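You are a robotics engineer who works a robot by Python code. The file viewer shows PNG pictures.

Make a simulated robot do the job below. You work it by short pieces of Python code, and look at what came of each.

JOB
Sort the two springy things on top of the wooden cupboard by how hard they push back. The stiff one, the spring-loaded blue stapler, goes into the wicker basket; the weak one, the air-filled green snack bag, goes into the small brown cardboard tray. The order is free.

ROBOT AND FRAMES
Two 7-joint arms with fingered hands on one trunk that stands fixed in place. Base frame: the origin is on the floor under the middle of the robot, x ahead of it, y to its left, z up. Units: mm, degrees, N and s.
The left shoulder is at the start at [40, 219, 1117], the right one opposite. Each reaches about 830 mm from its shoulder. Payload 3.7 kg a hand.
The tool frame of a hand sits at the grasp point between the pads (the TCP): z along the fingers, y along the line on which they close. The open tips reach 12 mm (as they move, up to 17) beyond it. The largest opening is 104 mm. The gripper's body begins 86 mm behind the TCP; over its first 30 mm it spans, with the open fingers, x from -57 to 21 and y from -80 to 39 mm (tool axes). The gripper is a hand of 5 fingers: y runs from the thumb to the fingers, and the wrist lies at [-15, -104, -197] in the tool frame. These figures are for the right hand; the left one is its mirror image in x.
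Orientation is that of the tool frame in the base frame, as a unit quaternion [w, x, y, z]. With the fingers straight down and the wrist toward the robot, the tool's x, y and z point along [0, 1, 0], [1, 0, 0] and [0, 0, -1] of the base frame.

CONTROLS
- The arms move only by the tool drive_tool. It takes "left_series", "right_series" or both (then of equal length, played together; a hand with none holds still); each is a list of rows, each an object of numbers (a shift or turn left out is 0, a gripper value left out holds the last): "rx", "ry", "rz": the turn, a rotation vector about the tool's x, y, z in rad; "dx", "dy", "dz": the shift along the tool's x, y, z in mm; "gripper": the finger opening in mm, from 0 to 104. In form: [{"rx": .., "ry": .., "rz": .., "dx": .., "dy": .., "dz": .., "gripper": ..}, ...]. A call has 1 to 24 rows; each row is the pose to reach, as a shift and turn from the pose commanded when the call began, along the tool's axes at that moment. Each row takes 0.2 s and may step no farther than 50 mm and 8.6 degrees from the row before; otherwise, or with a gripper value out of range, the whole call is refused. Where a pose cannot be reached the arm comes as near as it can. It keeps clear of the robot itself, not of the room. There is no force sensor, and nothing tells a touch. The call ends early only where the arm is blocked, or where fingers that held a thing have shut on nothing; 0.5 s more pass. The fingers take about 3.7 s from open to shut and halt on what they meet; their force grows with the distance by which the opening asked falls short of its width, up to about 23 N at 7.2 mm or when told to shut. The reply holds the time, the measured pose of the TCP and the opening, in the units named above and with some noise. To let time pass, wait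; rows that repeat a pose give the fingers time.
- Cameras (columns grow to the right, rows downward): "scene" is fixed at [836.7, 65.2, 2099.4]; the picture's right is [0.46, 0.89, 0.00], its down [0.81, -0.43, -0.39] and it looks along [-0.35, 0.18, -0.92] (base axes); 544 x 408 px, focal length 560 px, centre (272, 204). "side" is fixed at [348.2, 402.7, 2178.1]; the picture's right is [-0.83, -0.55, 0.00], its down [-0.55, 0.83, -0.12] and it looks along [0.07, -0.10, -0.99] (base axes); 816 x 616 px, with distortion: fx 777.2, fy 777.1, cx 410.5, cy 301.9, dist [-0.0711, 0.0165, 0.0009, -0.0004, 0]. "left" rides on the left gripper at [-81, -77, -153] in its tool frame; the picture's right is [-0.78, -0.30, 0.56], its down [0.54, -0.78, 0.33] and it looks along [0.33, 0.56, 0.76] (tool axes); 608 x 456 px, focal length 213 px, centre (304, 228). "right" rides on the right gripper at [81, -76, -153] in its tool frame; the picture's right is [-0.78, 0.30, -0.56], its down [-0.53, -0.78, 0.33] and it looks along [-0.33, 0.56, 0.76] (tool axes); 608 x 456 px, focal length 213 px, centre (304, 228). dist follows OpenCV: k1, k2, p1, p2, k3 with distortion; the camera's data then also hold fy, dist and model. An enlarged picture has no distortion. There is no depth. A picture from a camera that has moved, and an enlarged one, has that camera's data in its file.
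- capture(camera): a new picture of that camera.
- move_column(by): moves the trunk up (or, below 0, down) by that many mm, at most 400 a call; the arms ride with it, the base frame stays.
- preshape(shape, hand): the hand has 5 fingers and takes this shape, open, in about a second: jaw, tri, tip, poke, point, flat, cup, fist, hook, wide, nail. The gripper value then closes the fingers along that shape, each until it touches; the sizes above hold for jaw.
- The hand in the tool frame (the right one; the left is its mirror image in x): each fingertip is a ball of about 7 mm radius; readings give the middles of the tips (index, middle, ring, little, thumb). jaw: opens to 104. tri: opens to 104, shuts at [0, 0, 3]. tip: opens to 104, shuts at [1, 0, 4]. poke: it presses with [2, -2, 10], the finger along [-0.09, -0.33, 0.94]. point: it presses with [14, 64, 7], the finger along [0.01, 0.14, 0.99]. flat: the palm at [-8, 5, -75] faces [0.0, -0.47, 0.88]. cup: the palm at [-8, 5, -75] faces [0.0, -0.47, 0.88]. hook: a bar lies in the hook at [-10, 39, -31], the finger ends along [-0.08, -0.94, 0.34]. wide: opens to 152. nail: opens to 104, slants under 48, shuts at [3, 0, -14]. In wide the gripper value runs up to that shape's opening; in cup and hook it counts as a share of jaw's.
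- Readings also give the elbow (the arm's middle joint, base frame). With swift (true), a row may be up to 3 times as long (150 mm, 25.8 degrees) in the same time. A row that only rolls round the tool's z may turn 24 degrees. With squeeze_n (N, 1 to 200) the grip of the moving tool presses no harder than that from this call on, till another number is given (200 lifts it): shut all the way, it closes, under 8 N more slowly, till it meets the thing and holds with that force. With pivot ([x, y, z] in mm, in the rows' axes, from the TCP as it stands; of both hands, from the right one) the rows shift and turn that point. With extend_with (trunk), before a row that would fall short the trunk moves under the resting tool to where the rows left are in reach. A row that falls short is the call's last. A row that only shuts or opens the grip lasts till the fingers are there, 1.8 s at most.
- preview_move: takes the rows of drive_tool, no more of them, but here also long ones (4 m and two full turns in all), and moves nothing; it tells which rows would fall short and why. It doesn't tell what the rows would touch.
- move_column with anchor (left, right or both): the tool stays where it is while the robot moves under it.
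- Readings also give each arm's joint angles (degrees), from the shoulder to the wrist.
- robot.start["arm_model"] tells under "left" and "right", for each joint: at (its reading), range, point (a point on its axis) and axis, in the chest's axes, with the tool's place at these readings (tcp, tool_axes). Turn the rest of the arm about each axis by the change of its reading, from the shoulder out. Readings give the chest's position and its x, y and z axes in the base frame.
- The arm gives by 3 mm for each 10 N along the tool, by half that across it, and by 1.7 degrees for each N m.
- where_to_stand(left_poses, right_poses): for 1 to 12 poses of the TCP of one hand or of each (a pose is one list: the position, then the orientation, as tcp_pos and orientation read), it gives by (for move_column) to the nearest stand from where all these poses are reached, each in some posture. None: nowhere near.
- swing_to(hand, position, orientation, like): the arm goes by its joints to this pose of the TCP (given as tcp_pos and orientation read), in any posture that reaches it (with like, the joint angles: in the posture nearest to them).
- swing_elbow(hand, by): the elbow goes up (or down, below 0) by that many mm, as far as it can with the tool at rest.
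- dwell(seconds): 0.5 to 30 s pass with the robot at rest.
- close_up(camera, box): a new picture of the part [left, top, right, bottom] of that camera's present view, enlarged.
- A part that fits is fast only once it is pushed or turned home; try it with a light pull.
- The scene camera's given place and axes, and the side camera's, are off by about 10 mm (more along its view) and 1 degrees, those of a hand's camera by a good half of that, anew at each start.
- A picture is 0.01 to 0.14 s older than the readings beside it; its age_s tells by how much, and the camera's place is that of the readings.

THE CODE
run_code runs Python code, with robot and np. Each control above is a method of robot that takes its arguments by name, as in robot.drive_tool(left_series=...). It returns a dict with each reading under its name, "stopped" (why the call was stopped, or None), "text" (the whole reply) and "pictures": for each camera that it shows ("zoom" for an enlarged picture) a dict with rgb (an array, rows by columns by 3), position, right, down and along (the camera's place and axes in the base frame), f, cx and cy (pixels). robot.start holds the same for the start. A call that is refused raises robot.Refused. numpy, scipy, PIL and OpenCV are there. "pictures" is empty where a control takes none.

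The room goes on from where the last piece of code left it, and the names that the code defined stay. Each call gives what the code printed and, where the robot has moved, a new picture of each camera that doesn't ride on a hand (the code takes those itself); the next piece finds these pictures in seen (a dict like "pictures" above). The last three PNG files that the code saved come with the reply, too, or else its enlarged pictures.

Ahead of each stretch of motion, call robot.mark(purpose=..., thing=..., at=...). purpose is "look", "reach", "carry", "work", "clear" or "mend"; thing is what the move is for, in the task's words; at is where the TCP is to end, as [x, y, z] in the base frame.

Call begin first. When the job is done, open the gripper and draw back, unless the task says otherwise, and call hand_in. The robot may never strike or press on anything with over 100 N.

Request:
begin()

```text
The code runs in /workdir/runs/start0.
clock: 0.0
left_tcp_pos: [360.9, 380.3, 1189.2]
left_orientation: [0.001, 0.706, 0.708, 0.0]
left_opening: 103.5
left_shape: jaw
left_fingertips: [[-6.3, 57.9, 3.2], [10.2, 58.6, 3.9], [28.1, 59.3, -0.4], [42.8, 57.7, -18.9], [-0.1, -58.9, 2.2]]
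left_joint angles: [13.5, 112.1, 25.6, 109.1, 109.2, -84.0, 27.4]
left_elbow: [29.6, 510.7, 1245.7]
right_tcp_pos: [354.0, 66.9, 1207.4]
right_orientation: [-0.001, 0.707, 0.707, 0.0]
right_opening: 103.7
right_shape: jaw
right_fingertips: [[6.2, 58.0, 3.1], [-10.8, 58.8, 4.5], [-27.0, 59.3, -0.4], [-43.2, 57.1, -19.5], [0.3, -58.9, 3.1]]
right_joint angles: [140.2, 7.6, -85.7, 93.9, -76.5, 94.9, -92.5]
right_elbow: [242.3, -241.7, 1361.7]
trunk travel left (down, up): [-355.0, 117.0]
chest position: [0.4, 3.1, 1116.5]
chest axes: [[1.0, 0.0004, -0.0005], [-0.0004, 1.0, -0.0021], [0.0005, 0.0021, 1.0]]
at 0 s; pictures: scene, side
```

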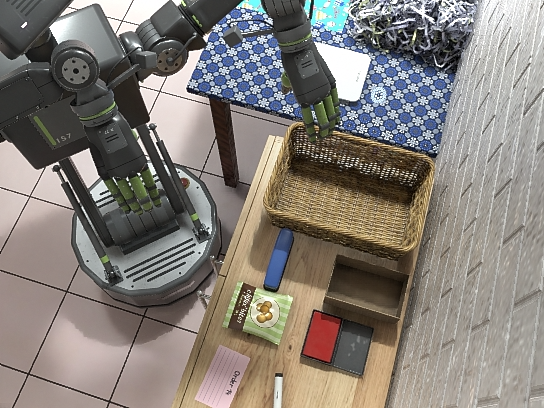

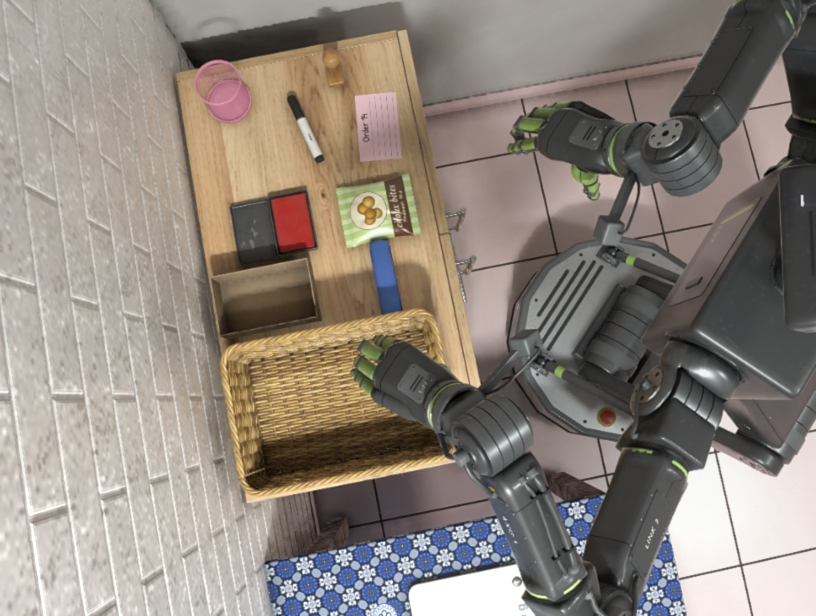

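```python
from PIL import Image
import cv2, json
print({k:(v if k not in('pictures',) else None) for k,v in robot.start.items()})
for k,p in robot.start['pictures'].items():
    print(k,{a:b for a,b in p.items() if a!='rgb'})
def save(p,name): Image.fromarray(np.asarray(p['rgb']).astype(np.uint8)).save(name)
def zoom(cam,box,name):
    r=robot.close_up(camera=cam,box=box); p=r['pictures']['zoom']; save(p,name)
    print(name,p['rgb'].shape,{a:b for a,b in p.items() if a!='rgb'}); return p
z1=zoom('scene',[200,210,380,370],'z1.png')
z2=zoom('side',[290,150,470,340],'z2.png')
```

```text
{'stopped': None, 'text': 'clock: 0.0\nleft_tcp_pos: [360.9, 380.3, 1189.2]\nleft_orientation: [0.001, 0.706, 0.708, 0.0]\nleft_opening: 103.5\nleft_shape: jaw\nleft_fingertips: [[-6.3, 57.9, 3.2], [10.2, 58.6, 3.9], [28.1, 59.3, -0.4], [42.8, 57.7, -18.9], [-0.1, -58.9, 2.2]]\nleft_joint angles: [13.5, 112.1, 25.6, 109.1, 109.2, -84.0, 27.4]\nleft_elbow: [29.6, 510.7, 1245.7]\nright_tcp_pos: [354.0, 66.9, 1207.4]\nright_orientation: [-0.001, 0.707, 0.707, 0.0]\nright_opening: 103.7\nright_shape: jaw\nright_fingertips: [[6.2, 58.0, 3.1], [-10.8, 58.8, 4.5], [-27.0, 59.3, -0.4], [-43.2, 57.1, -19.5], [0.3, -58.9, 3.1]]\nright_joint angles: [140.2, 7.6, -85.7, 93.9, -76.5, 94.9, -92.5]\nright_elbow: [242.3, -241.7, 1361.7]\ntrunk travel left (down, up): [-355.0, 117.0]\nchest position: [0.4, 3.1, 1116.5]\nchest axes: [[1.0, 0.0004, -0.0005], [-0.0004, 1.0, -0.0021], [0.0005, 0.0021, 1.0]]', 'clock': 0.0, 'left_tcp_pos': [360.9, 380.3, 1189.2], 'left_orientation': [0.001, 0.706, 0.708, 0.0], 'left_opening': 103.5, 'left_shape': 'jaw', 'left_fingertips': [[-6.3, 57.9, 3.2], [10.2, 58.6, 3.9], [28.1, 59.3, -0.4], [42.8, 57.7, -18.9], [-0.1, -58.9, 2.2]], 'left_joint angles': [13.5, 112.1, 25.6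, 109.1, 109.2, -84.0, 27.4], 'left_elbow': [29.6, 510.7, 1245.7], 'right_tcp_pos': [354.0, 66.9, 1207.4], 'right_orientation': [-0.001, 0.707, 0.707, 0.0], 'right_opening': 103.7, 'right_shape': 'jaw', 'right_fingertips': [[6.2, 58.0, 3.1], [-10.8, 58.8, 4.5], [-27.0, 59.3, -0.4], [-43.2, 57.1, -19.5], [0.3, -58.9, 3.1]], 'right_joint angles': [140.2, 7.6, -85.7, 93.9, -76.5, 94.9, -92.5], 'right_elbow': [242.3, -241.7, 1361.7], 'trunk travel left (down, up)': [-355.0, 117.0], 'chest position': [0.4, 3.1, 1116.5], 'chest axes': [[1.0, 0.0004, -0.0005], [-0.0004, 1.0, -0.0021], [0.0005, 0.0021, 1.0]], 'pictures': None, 'arm_model': {'left': {'at': [13.54, 112.1, 25.57, 109.12, 109.24, -83.95, 27.38], 'range': [[-66.0, 170.0], [-23.0, 147.0], [-147.0, 147.0], [2.0, 144.0], [-164.0, 164.0], [-115.0, 115.0], [-172.0, 172.0]], 'point': [[39.5, 148.3, 0.9], [39.5, 216.8, 1.1], [31.1, 304.9, 36.0], [27.1, 507.2, 129.7], [102.6, 480.7, 182.4], [255.7, 389.6, 271.3], [288.8, 389.7, 227.4]], 'axis': [[0.0, -1.0, -0.0021], [0.9721, -0.0005, 0.2345], [0.0882, -0.9258, -0.3677], [0.6156, 0.3409, -0.7105], [-0.7688, 0.4579, -0.4464], [-0.3663, -0.8875, -0.2795], [-0.6023, -0.0028, 0.7983]], 'slides': [False, False, False, False, False, False, False], 'tcp': [360.3, 375.2, 74.0], 'tool_axes': [[-0.0009, 1.0, 0.0029], [1.0, 0.0009, 0.0006], [0.0006, 0.0029, -1.0]]}, 'right': {'at': [140.21, 7.57, -85.75, 93.89, -76.45, 94.91, -92.49], 'range': [[-66.0, 170.0], [-23.0, 147.0], [-147.0, 147.0], [2.0, 144.0], [-164.0, 164.0], [-115.0, 115.0], [-172.0, 172.0]], 'point': [[39.5, -152.9, 0.3], [39.5, -221.4, 0.2], [99.8, -234.1, 72.6], [241.1, -244.0, 244.8], [252.3, -152.1, 269.4], [249.1, 46.1, 289.0], [282.2, 46.2, 245.1]], 'axis': [[0.0, -1.0, -0.0021], [0.7688, 0.0013, -0.6395], [0.634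, -0.1333, 0.7618], [-0.7729, -0.0748, 0.6301], [-0.0161, 0.995, 0.0984], [-0.7977, 0.0466, -0.6012], [0.602, 0.0028, -0.7985]], 'slides': [False, False, False, False, False, False, False], 'tcp': [353.6, 61.8, 91.9], 'tool_axes': [[0.0009, 1.0, 0.0041], [1.0, -0.0009, 0.0002], [0.0002, 0.0041, -1.0]]}}}
scene {'position': array([ 836.7,   65.2, 2099.4]), 'right': array([0.4634, 0.8862, 0.    ]), 'down': array([ 0.8146, -0.426 , -0.3937]), 'along': array([-0.3488,  0.1824, -0.9193]), 'f': 560.5, 'cx': 272.0, 'cy': 204.0, 'age_s': 0.116}
right {'position': array([ 277.5,  148. , 1362.1]), 'right': array([ 0.2942, -0.7769,  0.5567]), 'down': array([-0.7781, -0.5329, -0.3322]), 'along': array([ 0.5548, -0.3355, -0.7613]), 'f': 212.9, 'cx': 304.0, 'cy': 228.0, 'age_s': 0.109}
left {'position': array([ 284.9,  300.1, 1341.1]), 'right': array([-0.2951, -0.7772, -0.5559]), 'down': array([-0.7772,  0.5336, -0.3334]), 'along': array([ 0.5556,  0.3337, -0.7615]), 'f': 212.9, 'cx': 304.0, 'cy': 228.0, 'age_s': 0.107}
side {'position': array([ 348.2,  402.7, 2178.1]), 'right': array([-0.8331, -0.5531,  0.    ]), 'down': array([-0.5489,  0.8268, -0.1227]), 'along': array([ 0.0679, -0.1022, -0.9924]), 'f': 777.2, 'cx': 410.5, 'cy': 301.9, 'fy': 777.1, 'dist': array([-0.0711,  0.0165,  0.0009, -0.0004,  0.    ]), 'model': 'radial', 'age_s': 0.116}
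z1.png (408, 544, 3) {'position': array([ 836.7,   65.2, 2099.4]), 'right': array([0.4634, 0.8862, 0.    ]), 'down': array([ 0.8146, -0.426 , -0.3937]), 'along': array([-0.3488,  0.1824, -0.9193]), 'f': 1429.2, 'cx': 226.1, 'cy': -15.3, 'age_s': 0.116}
z2.png (612, 816, 3) {'position': array([ 348.2,  402.7, 2178.1]), 'right': array([-0.8331, -0.5531,  0.    ]), 'down': array([-0.5489,  0.8268, -0.1227]), 'along': array([ 0.0679, -0.1022, -0.9924]), 'f': 2493.2, 'cx': 506.3, 'cy': 489.6, 'age_s': 0.116}
at 0 s; pictures: z1.png, z2.png
```

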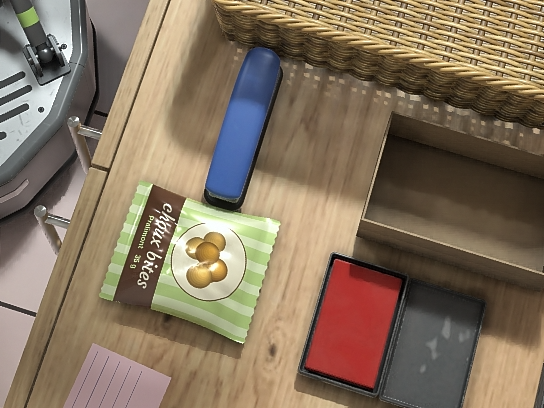

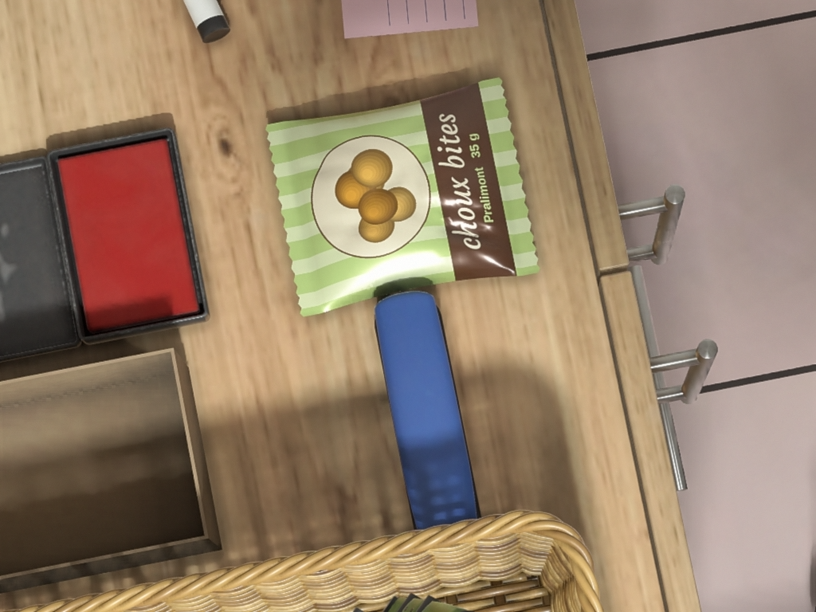

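```python
P0=robot.start['pictures']
for k in('left','right'):
    im=Image.fromarray(P0[k]['rgb']).resize((1216,912),Image.LANCZOS); im.save(k+'.png')
z3=zoom('scene',[240,110,460,290],'z3.png')
```

```text
z3.png (408, 544, 3) {'position': array([ 836.7,   65.2, 2099.4]), 'right': array([0.4634, 0.8862, 0.    ]), 'down': array([ 0.8146, -0.426 , -0.3937]), 'along': array([-0.3488,  0.1824, -0.9193]), 'f': 1270.4, 'cx': 95.2, 'cy': 213.1, 'age_s': 0.116}
at 0 s; pictures: left.png, right.png, z3.png
```

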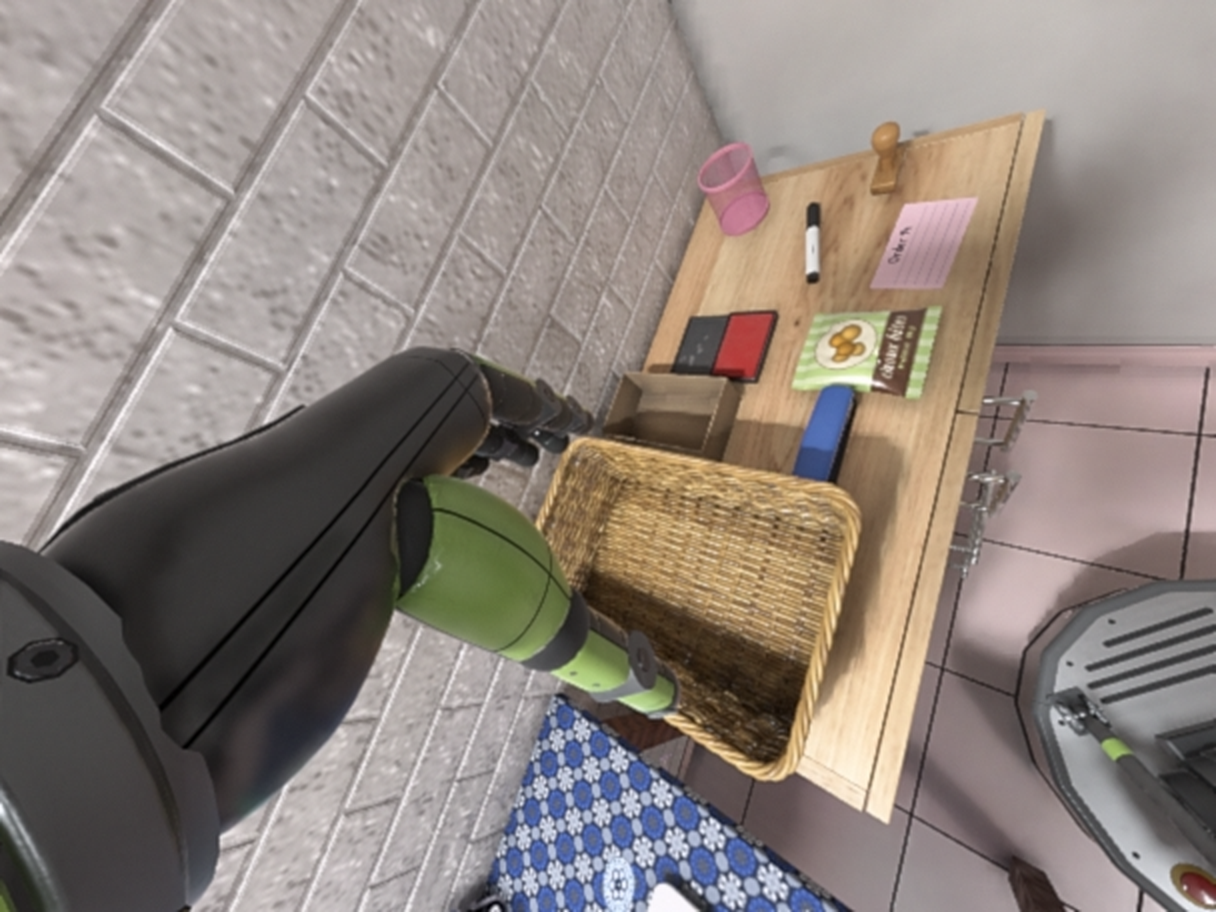

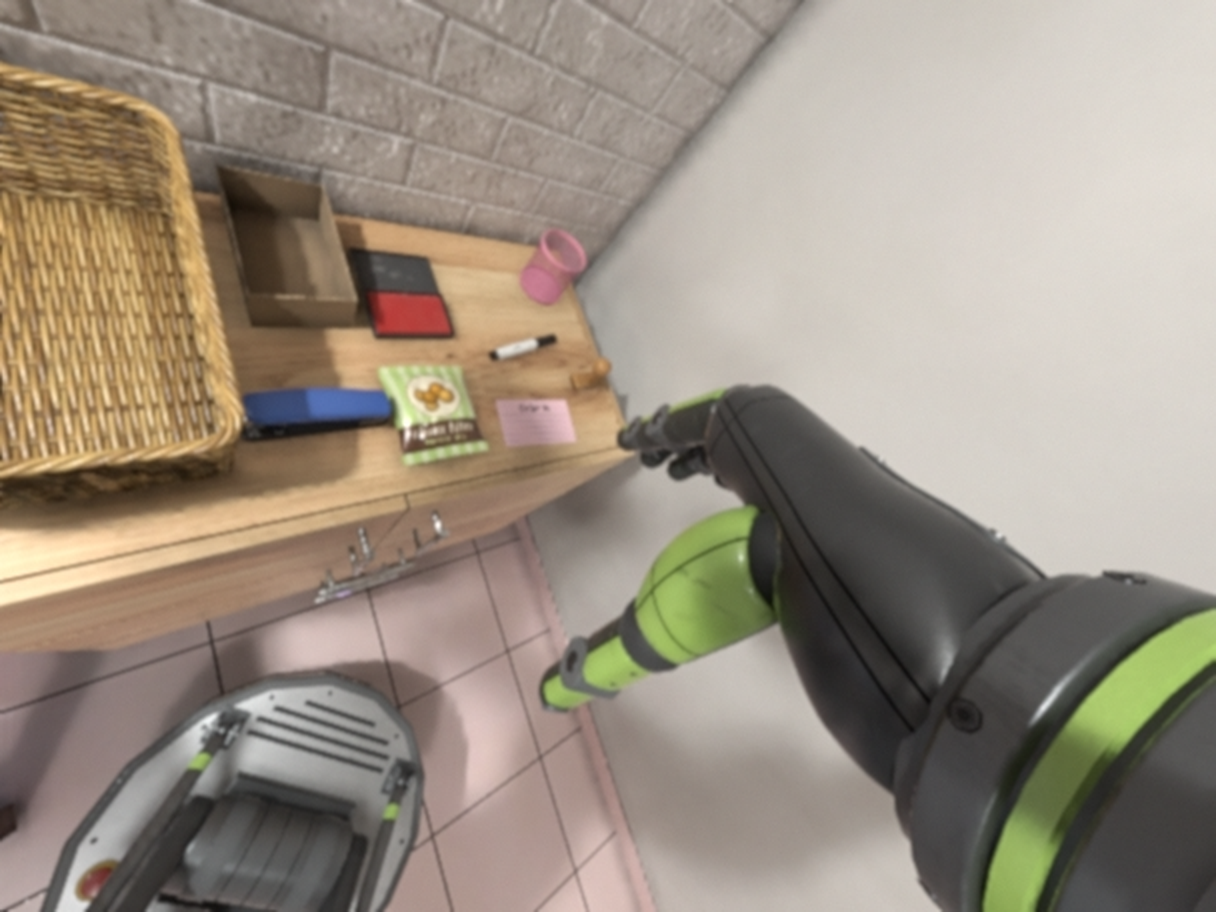

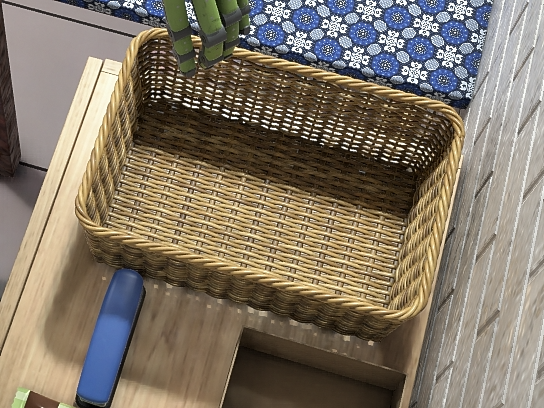

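```python
z4=zoom('right',[90,70,310,245],'z4.png')
z5=zoom('left',[290,85,510,250],'z5.png')
z6=zoom('side',[190,75,450,345],'z6.png')
for n in('z4','z5'):
    Image.open(n+'.png').resize((1216,912),Image.LANCZOS).save(n+'.png')
```

```text
z4.png (456, 608, 3) {'position': array([ 277.5,  148. , 1362.1]), 'right': array([ 0.2942, -0.7769,  0.5567]), 'down': array([-0.7781, -0.5329, -0.3322]), 'along': array([ 0.5548, -0.3355, -0.7613]), 'f': 554.6, 'cx': 575.0, 'cy': 411.7, 'age_s': 0.109}
z5.png (456, 608, 3) {'position': array([ 284.9,  300.1, 1341.1]), 'right': array([-0.2951, -0.7772, -0.5559]), 'down': array([-0.7772,  0.5336, -0.3334]), 'along': array([ 0.5556,  0.3337, -0.7615]), 'f': 588.3, 'cx': 38.7, 'cy': 395.2, 'age_s': 0.107}
z6.png (612, 816, 3) {'position': array([ 348.2,  402.7, 2178.1]), 'right': array([-0.8331, -0.5531,  0.    ]), 'down': array([-0.5489,  0.8268, -0.1227]), 'along': array([ 0.0679, -0.1022, -0.9924]), 'f': 1742.0, 'cx': 613.3, 'cy': 514.8, 'age_s': 0.116}
at 0 s; pictures: z6.png, z4.png, z5.png
```

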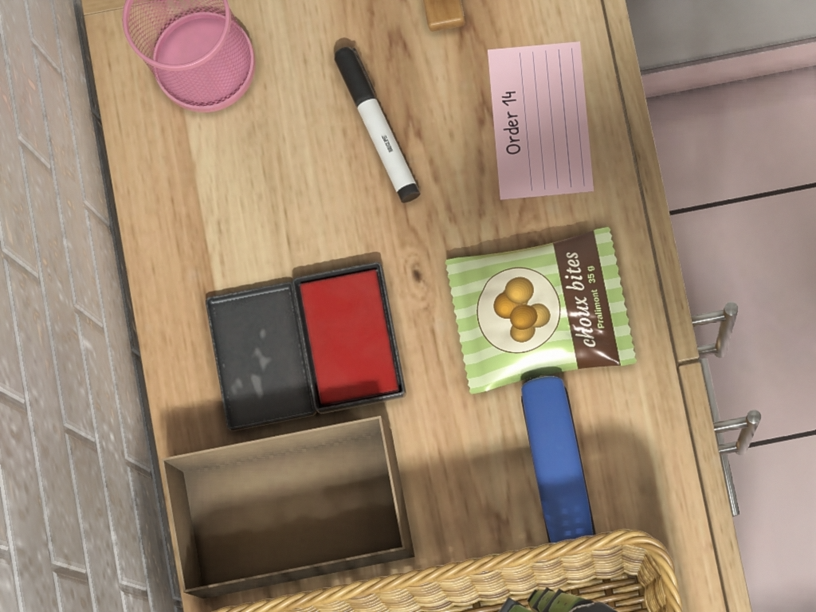

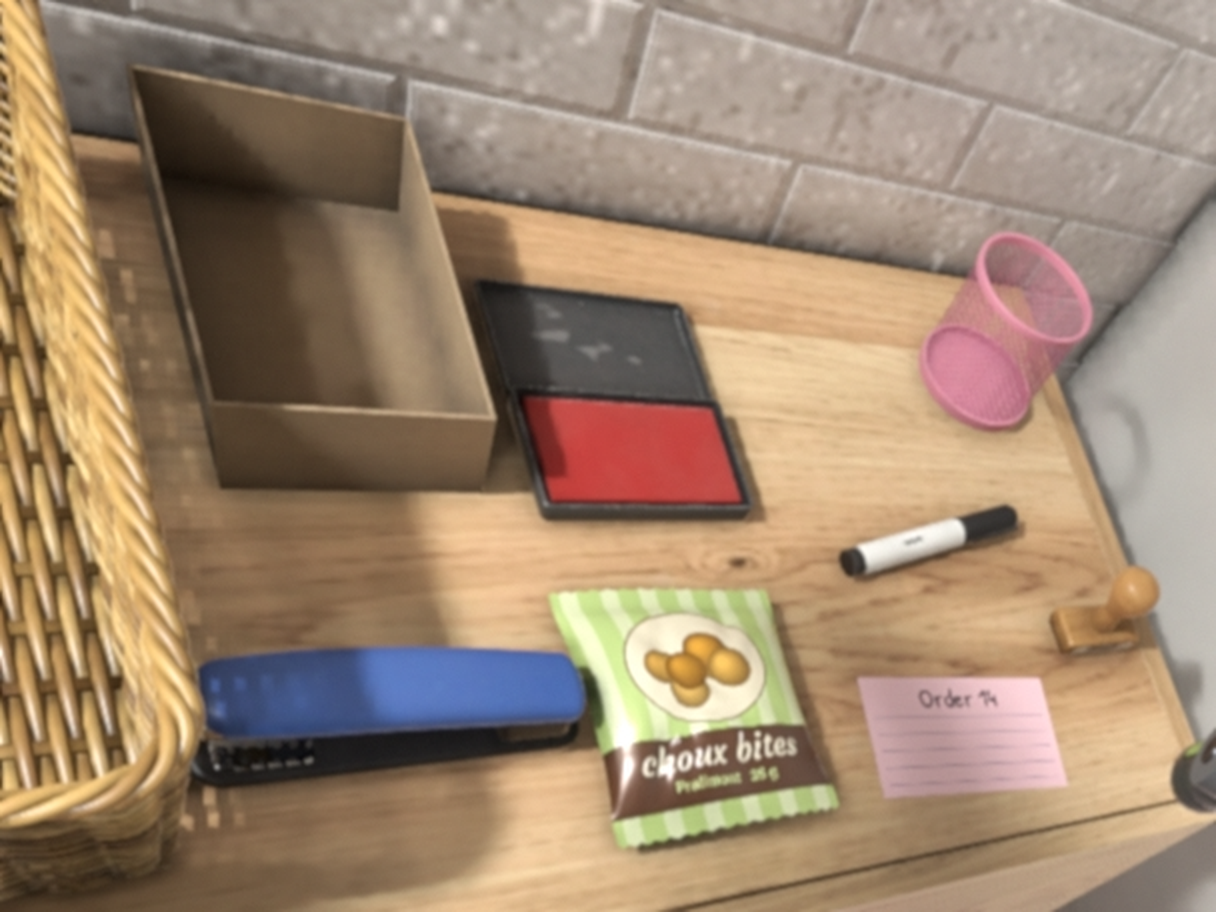

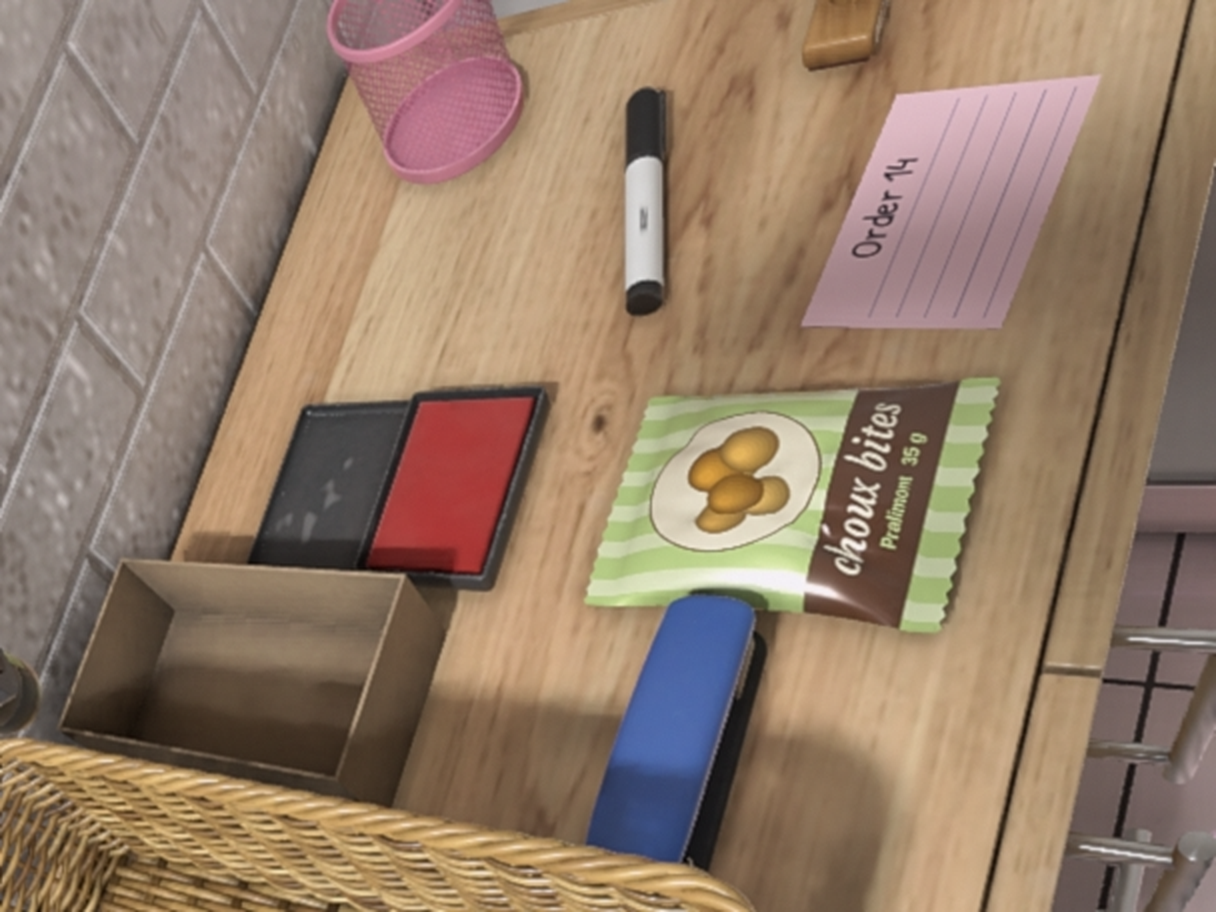

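```python
z7=zoom('scene',[180,230,420,408],'z7.png')
z8=zoom('scene',[80,90,350,260],'z8.png')
z9=zoom('side',[490,80,630,210],'z9.png')
for n in('z7','z8'):
    Image.open(n+'.png').resize((1088,816),Image.LANCZOS).save(n+'.png')
```

```text
z7.png (408, 544, 3) {'position': array([ 836.7,   65.2, 2099.4]), 'right': array([0.4634, 0.8862, 0.    ]), 'down': array([ 0.8146, -0.426 , -0.3937]), 'along': array([-0.3488,  0.1824, -0.9193]), 'f': 1270.4, 'cx': 208.5, 'cy': -54.4, 'age_s': 0.116}
z8.png (408, 544, 3) {'position': array([ 836.7,   65.2, 2099.4]), 'right': array([0.4634, 0.8862, 0.    ]), 'down': array([ 0.8146, -0.426 , -0.3937]), 'along': array([-0.3488,  0.1824, -0.9193]), 'f': 1129.3, 'cx': 386.8, 'cy': 262.4, 'age_s': 0.116}
z9.png (612, 816, 3) {'position': array([ 348.2,  402.7, 2178.1]), 'right': array([-0.8331, -0.5531,  0.    ]), 'down': array([-0.5489,  0.8268, -0.1227]), 'along': array([ 0.0679, -0.1022, -0.9924]), 'f': 3585.3, 'cx': -288.3, 'cy': 1036.7, 'age_s': 0.116}
at 0 s; pictures: z9.png, z7.png, z8.png
```

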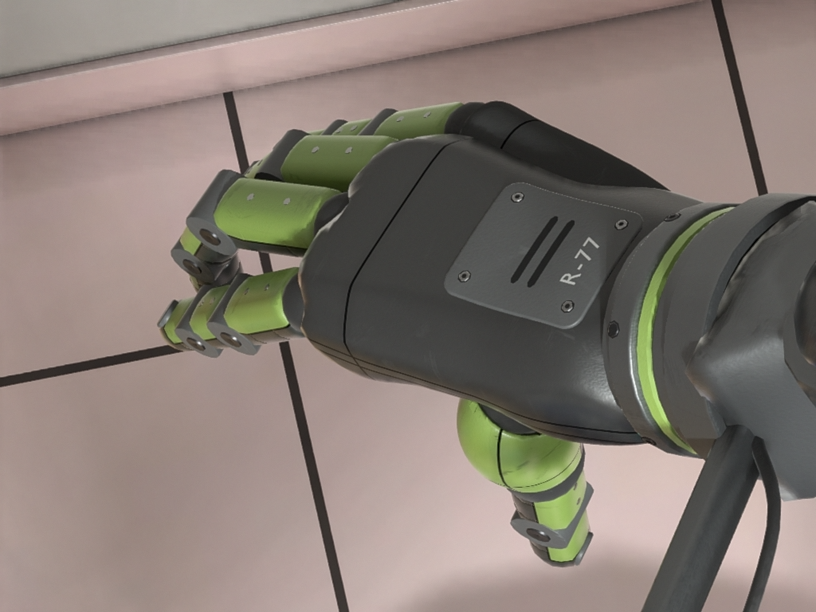

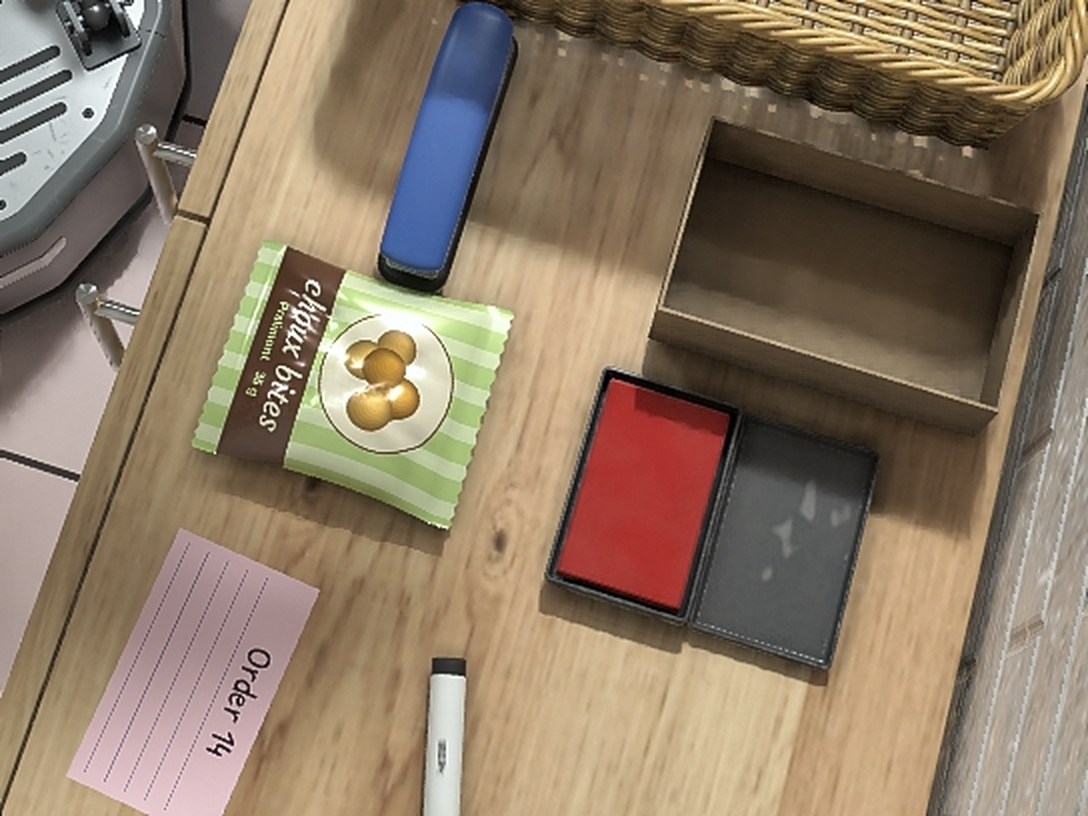

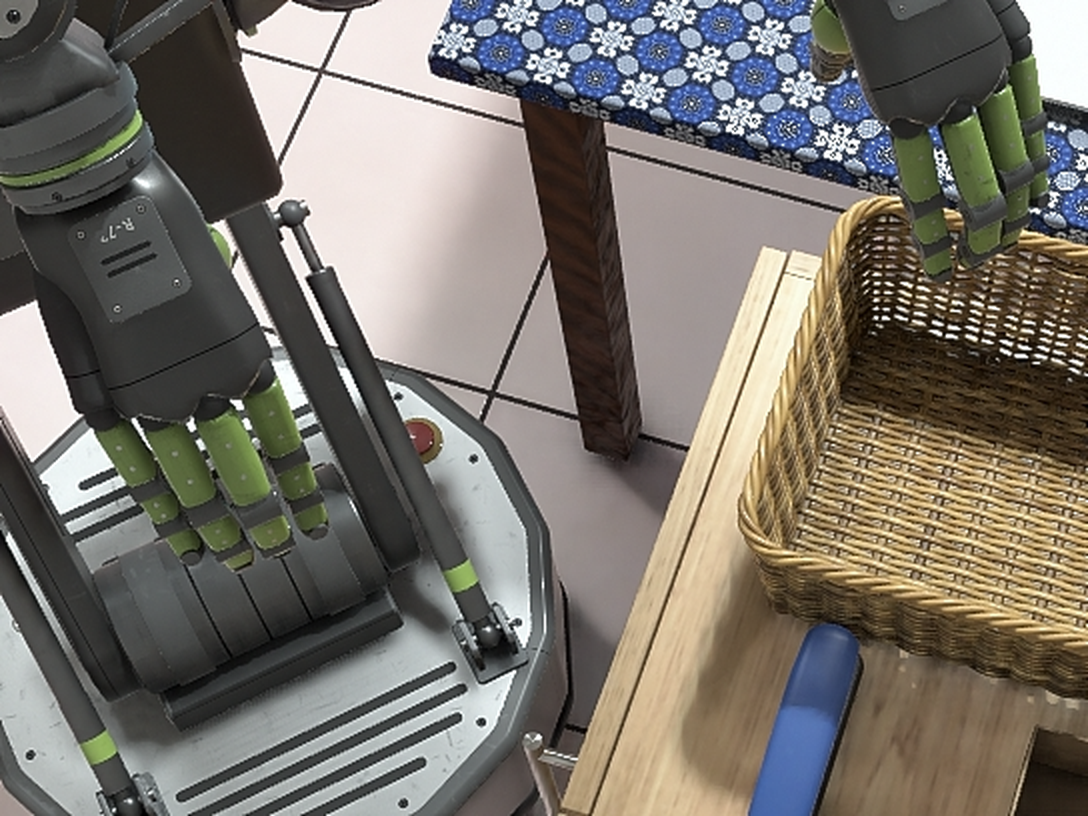

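```python
from scipy.spatial.transform import Rotation as R, Slerp
from scipy.optimize import least_squares
np.set_printoptions(precision=1,suppress=True)
def Q(q): return R.from_quat([q[1],q[2],q[3],q[0]])
def toq(r): x=r.as_quat(); return [float(x[3]),float(x[0]),float(x[1]),float(x[2])]
V={'z1':(z1,1,'scene'),'z2':(z2,1,'side'),'z3':(z3,1,'scene'),'z4':(z4,2,'right'),'z5':(z5,2,'left'),'z6':(z6,1,'side'),'z7':(z7,2,'scene'),'z8':(z8,2,'scene'),'z9':(z9,1,'side'),
   'R':(P0['right'],2,'right'),'L':(P0['left'],2,'left')}
cams=['scene','side','right','left']
obs={
'knot':dict(z7=(499,541),z6=(417,272),z4=(738,562),z5=(598,421)),
'cA':dict(z7=(319,590),z6=(500,199),z4=(858,677),z5=(802,325)),
'cB':dict(z7=(181,528),z6=(594,191),z4=(886,797),z5=(1001,328)),
'cC':dict(z7=(67,775),z6=(580,41),z4=(1067,786),z5=(1100,75)),
'cD':dict(z6=(488,49),z4=(1040,678),z5=(896,95)),
'T1':dict(z7=(714,118),z6=(407,546),z4=(212,403),z5=(335,779)),
'T2':dict(z7=(655,308),z6=(381,416),z4=(495,417),z5=(404,574)),
'T3':dict(z7=(997,411),z6=(165,459),z4=(407,118),z5=(122,560)),
'T4':dict(z7=(1040,212),z6=(187,593),z4=(131,66),z5=(60,727)),
'B1':dict(z7=(265,240),z6=(636,362),z4=(620,848),z5=(940,631)),
'B2':dict(z7=(192,446),z6=(610,227),z4=(838,806),z5=(999,378)),
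'B3':dict(z7=(449,528),z6=(446,258),z4=(767,590),z5=(650,397)),
'B4':dict(z7=(514,311),z6=(471,393),z4=(550,594),z5=(586,603)),
'Bc':dict(z7=(384,367),z6=(524,317),z4=(685,670),z5=(735,492)),
'r1':dict(z7=(610,378),z6=(398,392),z4=(551,502),z5=(484,574)),
'r2':dict(z7=(557,573),z6=(376,269),z4=(742,503),z5=(534,397)),
'gap':dict(z7=(208,221),z6=(678,364),z5=(1044,668)),
'corner':dict(z8=(764,247),L=(889,823)),
}
s=robot.start
def tips(s,h): return np.array(s[h+'_tcp_pos'])+Q(s[h+'_orientation']).apply(np.array(s[h+'_fingertips']))
tr,tl=tips(s,'right'),tips(s,'left')
known=[(tr[4],'z9',(563,546)),(tr[0],'z9',(181,328)),(tr[0],'z8',(313,524)),(tl[0],'z8',(937,266)),(tr[4],'R',(558,692)),(tr[0],'R',(630,437)),(tl[4],'L',(660,695)),(tl[0],'L',(578,420))]
corr={c:np.zeros(6) for c in cams}
def camof(v,corr_=None):
    p,sc,c=V[v]; d=(corr_ or corr)[c]
    M=np.array([p['right'],p['down'],p['along']]).T
    return p['position']+M@d[:3], M@R.from_rotvec(np.radians(d[3:])).as_matrix(), p['f']*sc,p['cx']*sc,p['cy']*sc
def proj(v,X,corr_=None):
    o,M,f,cx,cy=camof(v,corr_); y=(np.array(X)-o)@M
    return np.stack([cx+f*y[...,0]/y[...,2],cy+f*y[...,1]/y[...,2]],-1)
def ray(v,uv):
    o,M,f,cx,cy=camof(v); d=M@np.array([(uv[0]-cx)/f,(uv[1]-cy)/f,1]); return o,d/np.linalg.norm(d)
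def tri(ob):
    A=np.zeros((3,3));b=np.zeros(3)
    for v,uv in ob.items():
        o,d=ray(v,uv); N=np.eye(3)-np.outer(d,d);A+=N;b+=N@o
    return np.linalg.solve(A,b)
def onz(v,uv,z):
    o,d=ray(v,uv); return o+d*(z-o[2])/d[2]
names=list(obs); X0=np.array([tri(obs[n]) for n in names])
flat=['knot','cA','cB','cC','cD','gap']
def res(x):
    c={k:x[6*i:6*i+6] for i,k in enumerate(cams)}; X=x[25:].reshape(-1,3); r=[]
    for k in cams:
        sg=np.array([7,7,12,.7,.7,.7])*(1 if k in('scene','side') else .55); r+=list(c[k]/sg)
    for n,Xi in zip(names,X):
        for v,uv in obs[n].items(): r+=list((proj(v,Xi,c)-uv)/1.5)
        if n in flat: r.append((Xi[2]-x[24])/.4)
    for Xi,v,uv in known: r+=list((proj(v,Xi,c)-uv)/6)
    return np.array(r)
sol=least_squares(res,np.r_[np.zeros(24),X0[0,2],X0.ravel()])
corr={k:sol.x[6*i:6*i+6] for i,k in enumerate(cams)}; PT=dict(zip(names,sol.x[25:].reshape(-1,3))); ZT=sol.x[24]
print(corr,ZT,sol.cost)
cov=np.linalg.inv(sol.jac.T@sol.jac); print(np.sqrt(np.diag(cov))[24:28])
for n,x0 in zip(names,X0): print(n,PT[n],x0,[np.round(np.linalg.norm(proj(v,PT[n])-uv),1) for v,uv in obs[n].items()])
for Xi,v,uv in known: print(v,proj(v,Xi)-uv)
```

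```text
{'scene': array([ 6.2,  1.1, 16.3, -0.2, -0.1,  0.1]), 'side': array([ 0.7, -1. ,  6.2, -0.5, -0.2, -0.1]), 'right': array([-0.5, -3.8, -0.4, -0.1,  0.1,  0. ]), 'left': array([ 1.9,  2.8, 11.8,  0. ,  0.1,  0.3])} 797.6178161699002 29.082792793032016
[5.4 2.9 1.8 5.4]
knot [680.4 198.1 797.8] [678.3 193.  806.6] [np.float64(1.5), np.float64(2.6), np.float64(1.2), np.float64(1.4)]
cA [659.5 108.5 797.7] [657.9 103.7 805.4] [np.float64(0.6), np.float64(0.9), np.float64(0.9), np.float64(0.6)]
cB [600.6  61.  797.6] [598.8  56.  805.9] [np.float64(0.3), np.float64(0.8), np.float64(1.2), np.float64(0.5)]
cC [680.  -37.2 797.5] [679.3 -43.  803.3] [np.float64(0.9), np.float64(0.3), np.float64(0.8), np.float64(0.6)]
cD [739.   10.5 797.6] [741.6   3.  799.1] [np.float64(0.8), np.float64(0.5), np.float64(0.5)]
T1 [553.7 386.9 860.7] [550.5 381.1 870.5] [np.float64(0.8), np.float64(2.8), np.float64(0.7), np.float64(1.9)]
T2 [625.  313.4 862.3] [622.7 308.5 870.1] [np.float64(2.3), np.float64(0.9), np.float64(0.5), np.float64(1.1)]
T3 [744.4 433.2 860.6] [742.1 428.5 867.8] [np.float64(0.7), np.float64(1.5), np.float64(1.0), np.float64(0.8)]
T4 [671.8 504.8 861.3] [668.9 500.4 869.1] [np.float64(1.4), np.float64(2.3), np.float64(1.2), np.float64(1.1)]
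B1 [491.9 161.9 811.8] [489.5 157.  822.2] [np.float64(0.9), np.float64(0.8), np.float64(0.5), np.float64(0.8)]
B2 [570.4  83.6 816. ] [568.3  78.5 824.4] [np.float64(0.5), np.float64(1.0), np.float64(0.2), np.float64(0.5)]
B3 [664.7 177.3 812.4] [662.9 172.2 820.2] [np.float64(1.1), np.float64(1.4), np.float64(1.3), np.float64(0.9)]
B4 [585.5 256.3 817.9] [583.1 251.3 826.9] [np.float64(1.5), np.float64(0.7), np.float64(1.1), np.float64(0.7)]
Bc [582.9 184.5 831.9] [580.6 179.6 840.3] [np.float64(0.2), np.float64(0.4), np.float64(1.5), np.float64(1.2)]
r1 [636.2 284.9 809.2] [634.  280.3 817.1] [np.float64(0.3), np.float64(2.6), np.float64(1.5), np.float64(2.7)]
r2 [707.7 214.8 809.7] [705.9 209.9 817. ] [np.float64(0.2), np.float64(0.6), np.float64(0.6), np.float64(0.6)]
gap [464.6 141.7 797.5] [463.7 135.8 809.7] [np.float64(1.4), np.float64(1.2), np.float64(1.0)]
corner [170.7 411.9 792.5] [169.3 406.1 810.8] [np.float64(0.1), np.float64(0.2)]
z9 [-5.3 -3.7]
z9 [8.5 3.9]
z8 [ 0.1 -1.6]
z8 [1.4 0.2]
R [-3.2 -5.4]
R [-2.9  1.9]
L [-1.7 -4.7]
L [2.5 4. ]
at 0 s; pictures: none, as the robot has not moved
```

```python
zs=zoom('side',[0,0,816,616],'zs.png'); V['S']=(zs,1,'side'); V['C']=(P0['scene'],1,'scene')
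def ortho(v,z,xr,yr,step):
    xs=np.arange(*xr,step); ys=np.arange(*yr,step)[::-1]
    G=np.stack(list(np.meshgrid(xs,ys))+[np.full((len(ys),len(xs)),z)],-1)
    uv=(proj(v,G)/V[v][1]-0.5).astype(np.float32)
    return cv2.remap(np.asarray(V[v][0]['rgb']),uv[...,0],uv[...,1],cv2.INTER_CUBIC)
ims=[ortho(v,0,(-400,700),(-450,750),2) for v in('S','C','R','L')]
Image.fromarray(np.vstack([np.hstack(ims[:2]),np.hstack(ims[2:])])).save('floor.png')
z10=zoom('right',[108,168,212,246],'z10.png'); z11=zoom('scene',[232,222,328,298],'z11.png')
Image.open('z10.png').resize((1216,912),Image.LANCZOS).save('z10.png')
Image.open('z11.png').resize((1088,816),Image.LANCZOS).save('z11.png')
V['z10']=(z10,2,'right');V['z11']=(z11,2,'scene')
```

```text
zs.png (612, 816, 3) {'position': array([ 348.2,  402.7, 2178.1]), 'right': array([-0.8, -0.6,  0. ]), 'down': array([-0.5,  0.8, -0.1]), 'along': array([ 0.1, -0.1, -1. ]), 'f': 749.4, 'cx': 410.1, 'cy': 300.2, 'age_s': 0.116}
z10.png (456, 608, 3) {'position': array([ 277.5,  148. , 1362.1]), 'right': array([ 0.3, -0.8,  0.6]), 'down': array([-0.8, -0.5, -0.3]), 'along': array([ 0.6, -0.3, -0.8]), 'f': 1244.4, 'cx': 1145.8, 'cy': 350.8, 'age_s': 0.109}
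z11.png (408, 544, 3) {'position': array([ 836.7,   65.2, 2099.4]), 'right': array([0.5, 0.9, 0. ]), 'down': array([ 0.8, -0.4, -0.4]), 'along': array([-0.3,  0.2, -0.9]), 'f': 3008.9, 'cx': 229.1, 'cy': -96.6, 'age_s': 0.116}
at 0 s; pictures: floor.png, z10.png, z11.png
```

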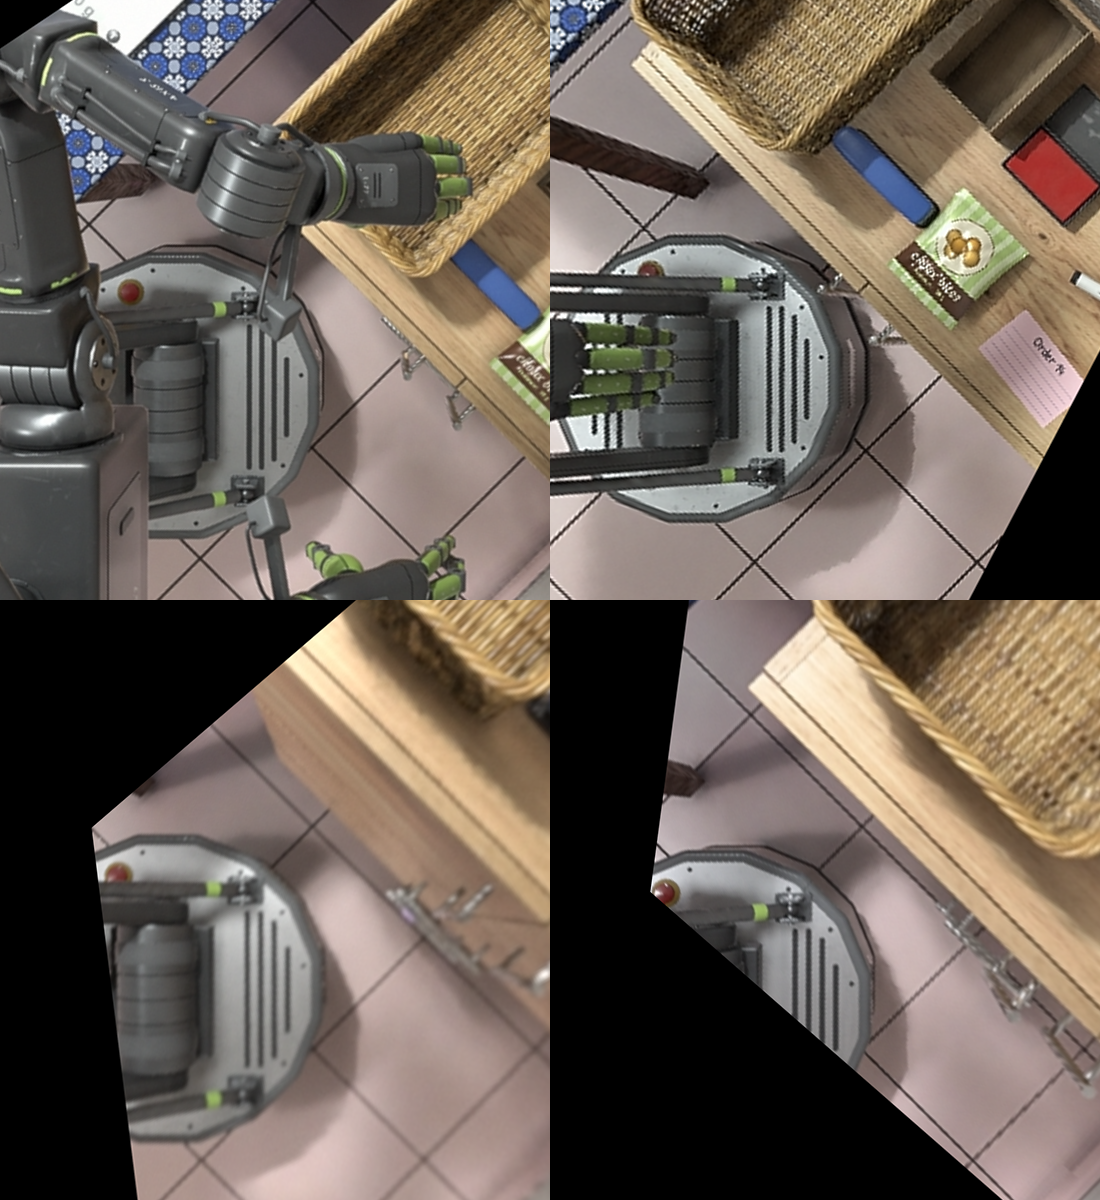

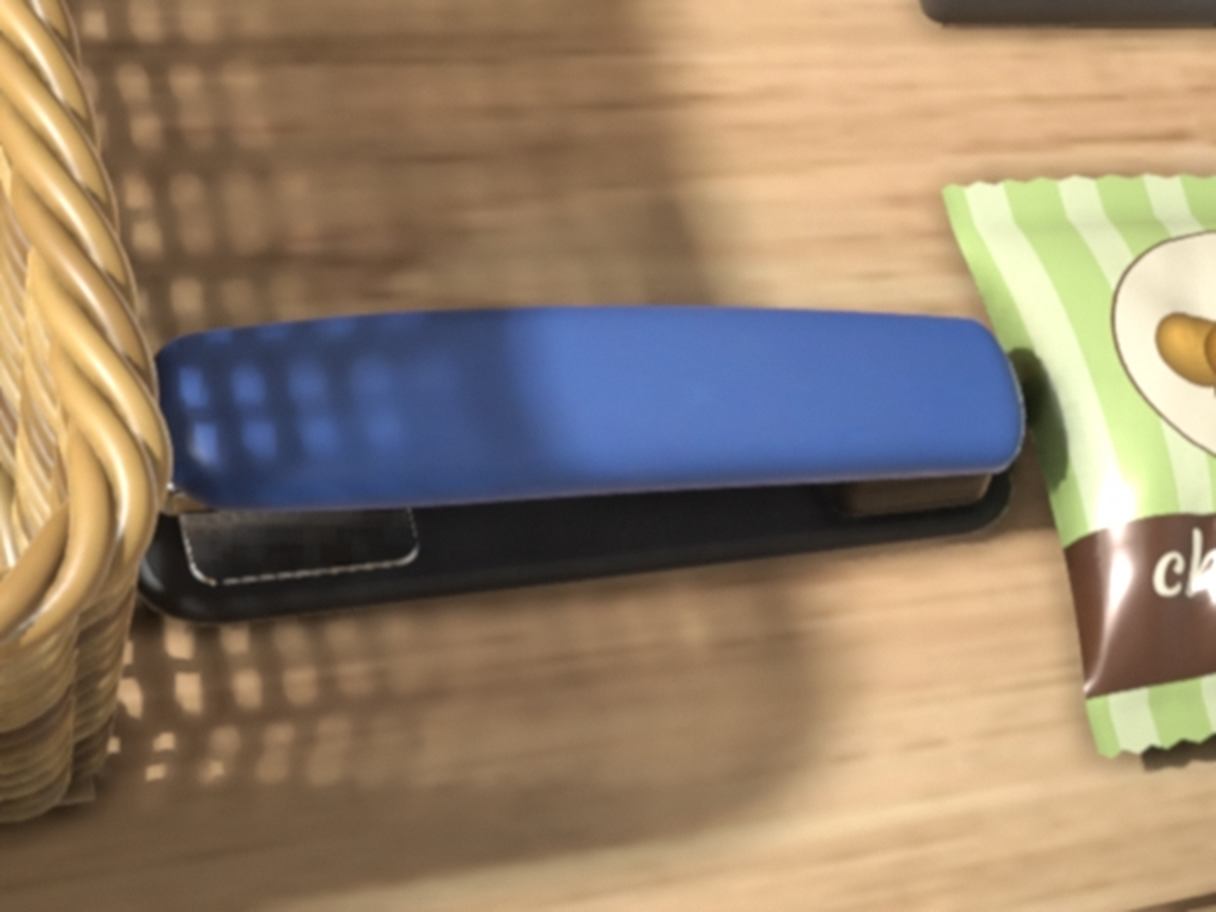

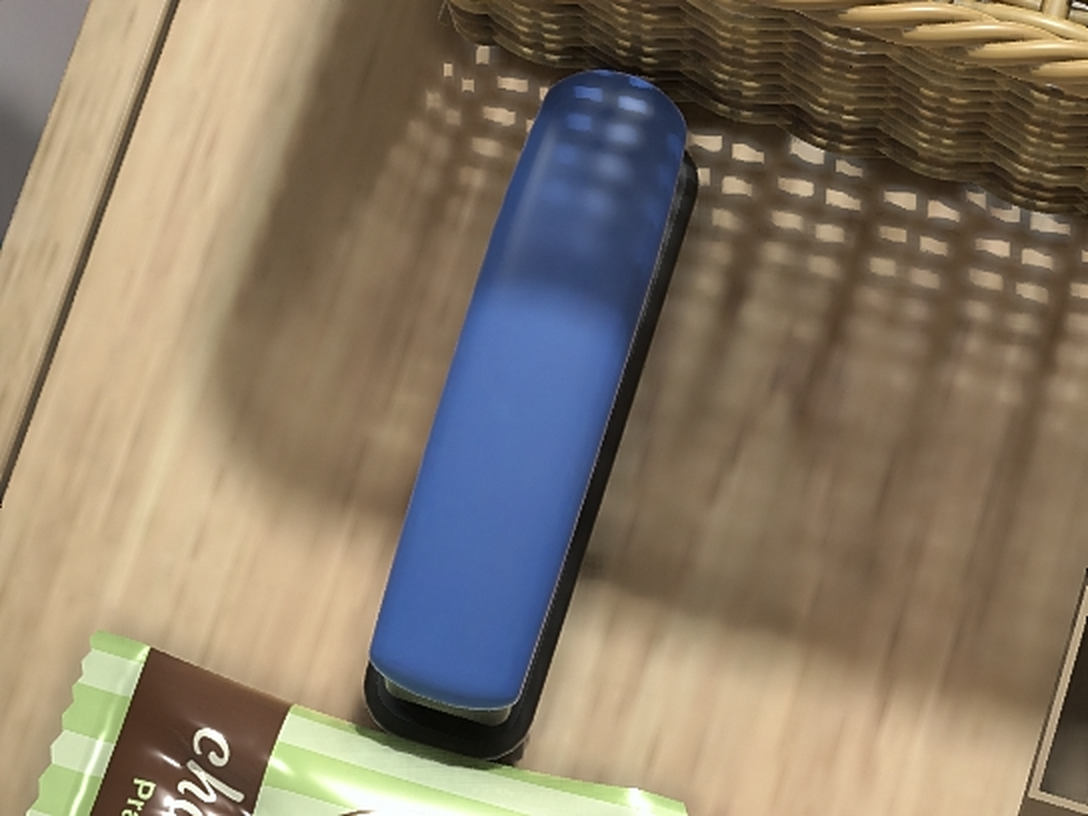

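```python
za=zoom('side',[420,50,700,260],'za.png'); V['za']=(za,1,'side')
zb=zoom('scene',[0,180,300,408],'zb.png'); V['zb']=(zb,1,'scene')
zc=zoom('right',[60,255,330,456],'zc.png'); V['zc']=(zc,1,'right')
zd=zoom('left',[330,170,608,456],'zd.png'); V['zd']=(zd,1,'left')
FP={'F1':(428,566),'F2':(204,561),'F3':(314,448),'F4':(538,451),'F5':(311,227),'F6':(425,338)}
FP={k:np.array([-400+2*a,748-2*b]) for k,(a,b) in FP.items()}
rows=[]
for v in('za','zb','zc','zd'):
    row=[]
    for k,p in FP.items():
        im=ortho(v,0,(p[0]-50,p[0]+50),(p[1]-50,p[1]+50),.5).copy()
        cv2.drawMarker(im,(100,100),(255,0,0),cv2.MARKER_CROSS,10,1); im[0]=0; im[:,0]=0; row.append(im)
    rows.append(np.hstack(row))
import os
for n in 'abcd': os.remove('z'+n+'.png')
Image.fromarray(np.vstack(rows)).save('floor2.png')
```

```text
za.png (612, 816, 3) {'position': array([ 348.2,  402.7, 2178.1]), 'right': array([-0.8, -0.6,  0. ]), 'down': array([-0.5,  0.8, -0.1]), 'along': array([ 0.1, -0.1, -1. ]), 'f': 2214.8, 'cx': -25.7, 'cy': 731.4, 'age_s': 0.116}
zb.png (408, 544, 3) {'position': array([ 836.7,   65.2, 2099.4]), 'right': array([0.5, 0.9, 0. ]), 'down': array([ 0.8, -0.4, -0.4]), 'along': array([-0.3,  0.2, -0.9]), 'f': 1003.0, 'cx': 486.7, 'cy': 42.9, 'age_s': 0.116}
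zc.png (456, 608, 3) {'position': array([ 277.5,  148. , 1362.1]), 'right': array([ 0.3, -0.8,  0.6]), 'down': array([-0.8, -0.5, -0.3]), 'along': array([ 0.6, -0.3, -0.8]), 'f': 479.3, 'cx': 549.5, 'cy': -57.4, 'age_s': 0.109}
zd.png (456, 608, 3) {'position': array([ 284.9,  300.1, 1341.1]), 'right': array([-0.3, -0.8, -0.6]), 'down': array([-0.8,  0.5, -0.3]), 'along': array([ 0.6,  0.3, -0.8]), 'f': 339.4, 'cx': 123.3, 'cy': 92.5, 'age_s': 0.107}
at 0 s; pictures: floor2.png
```

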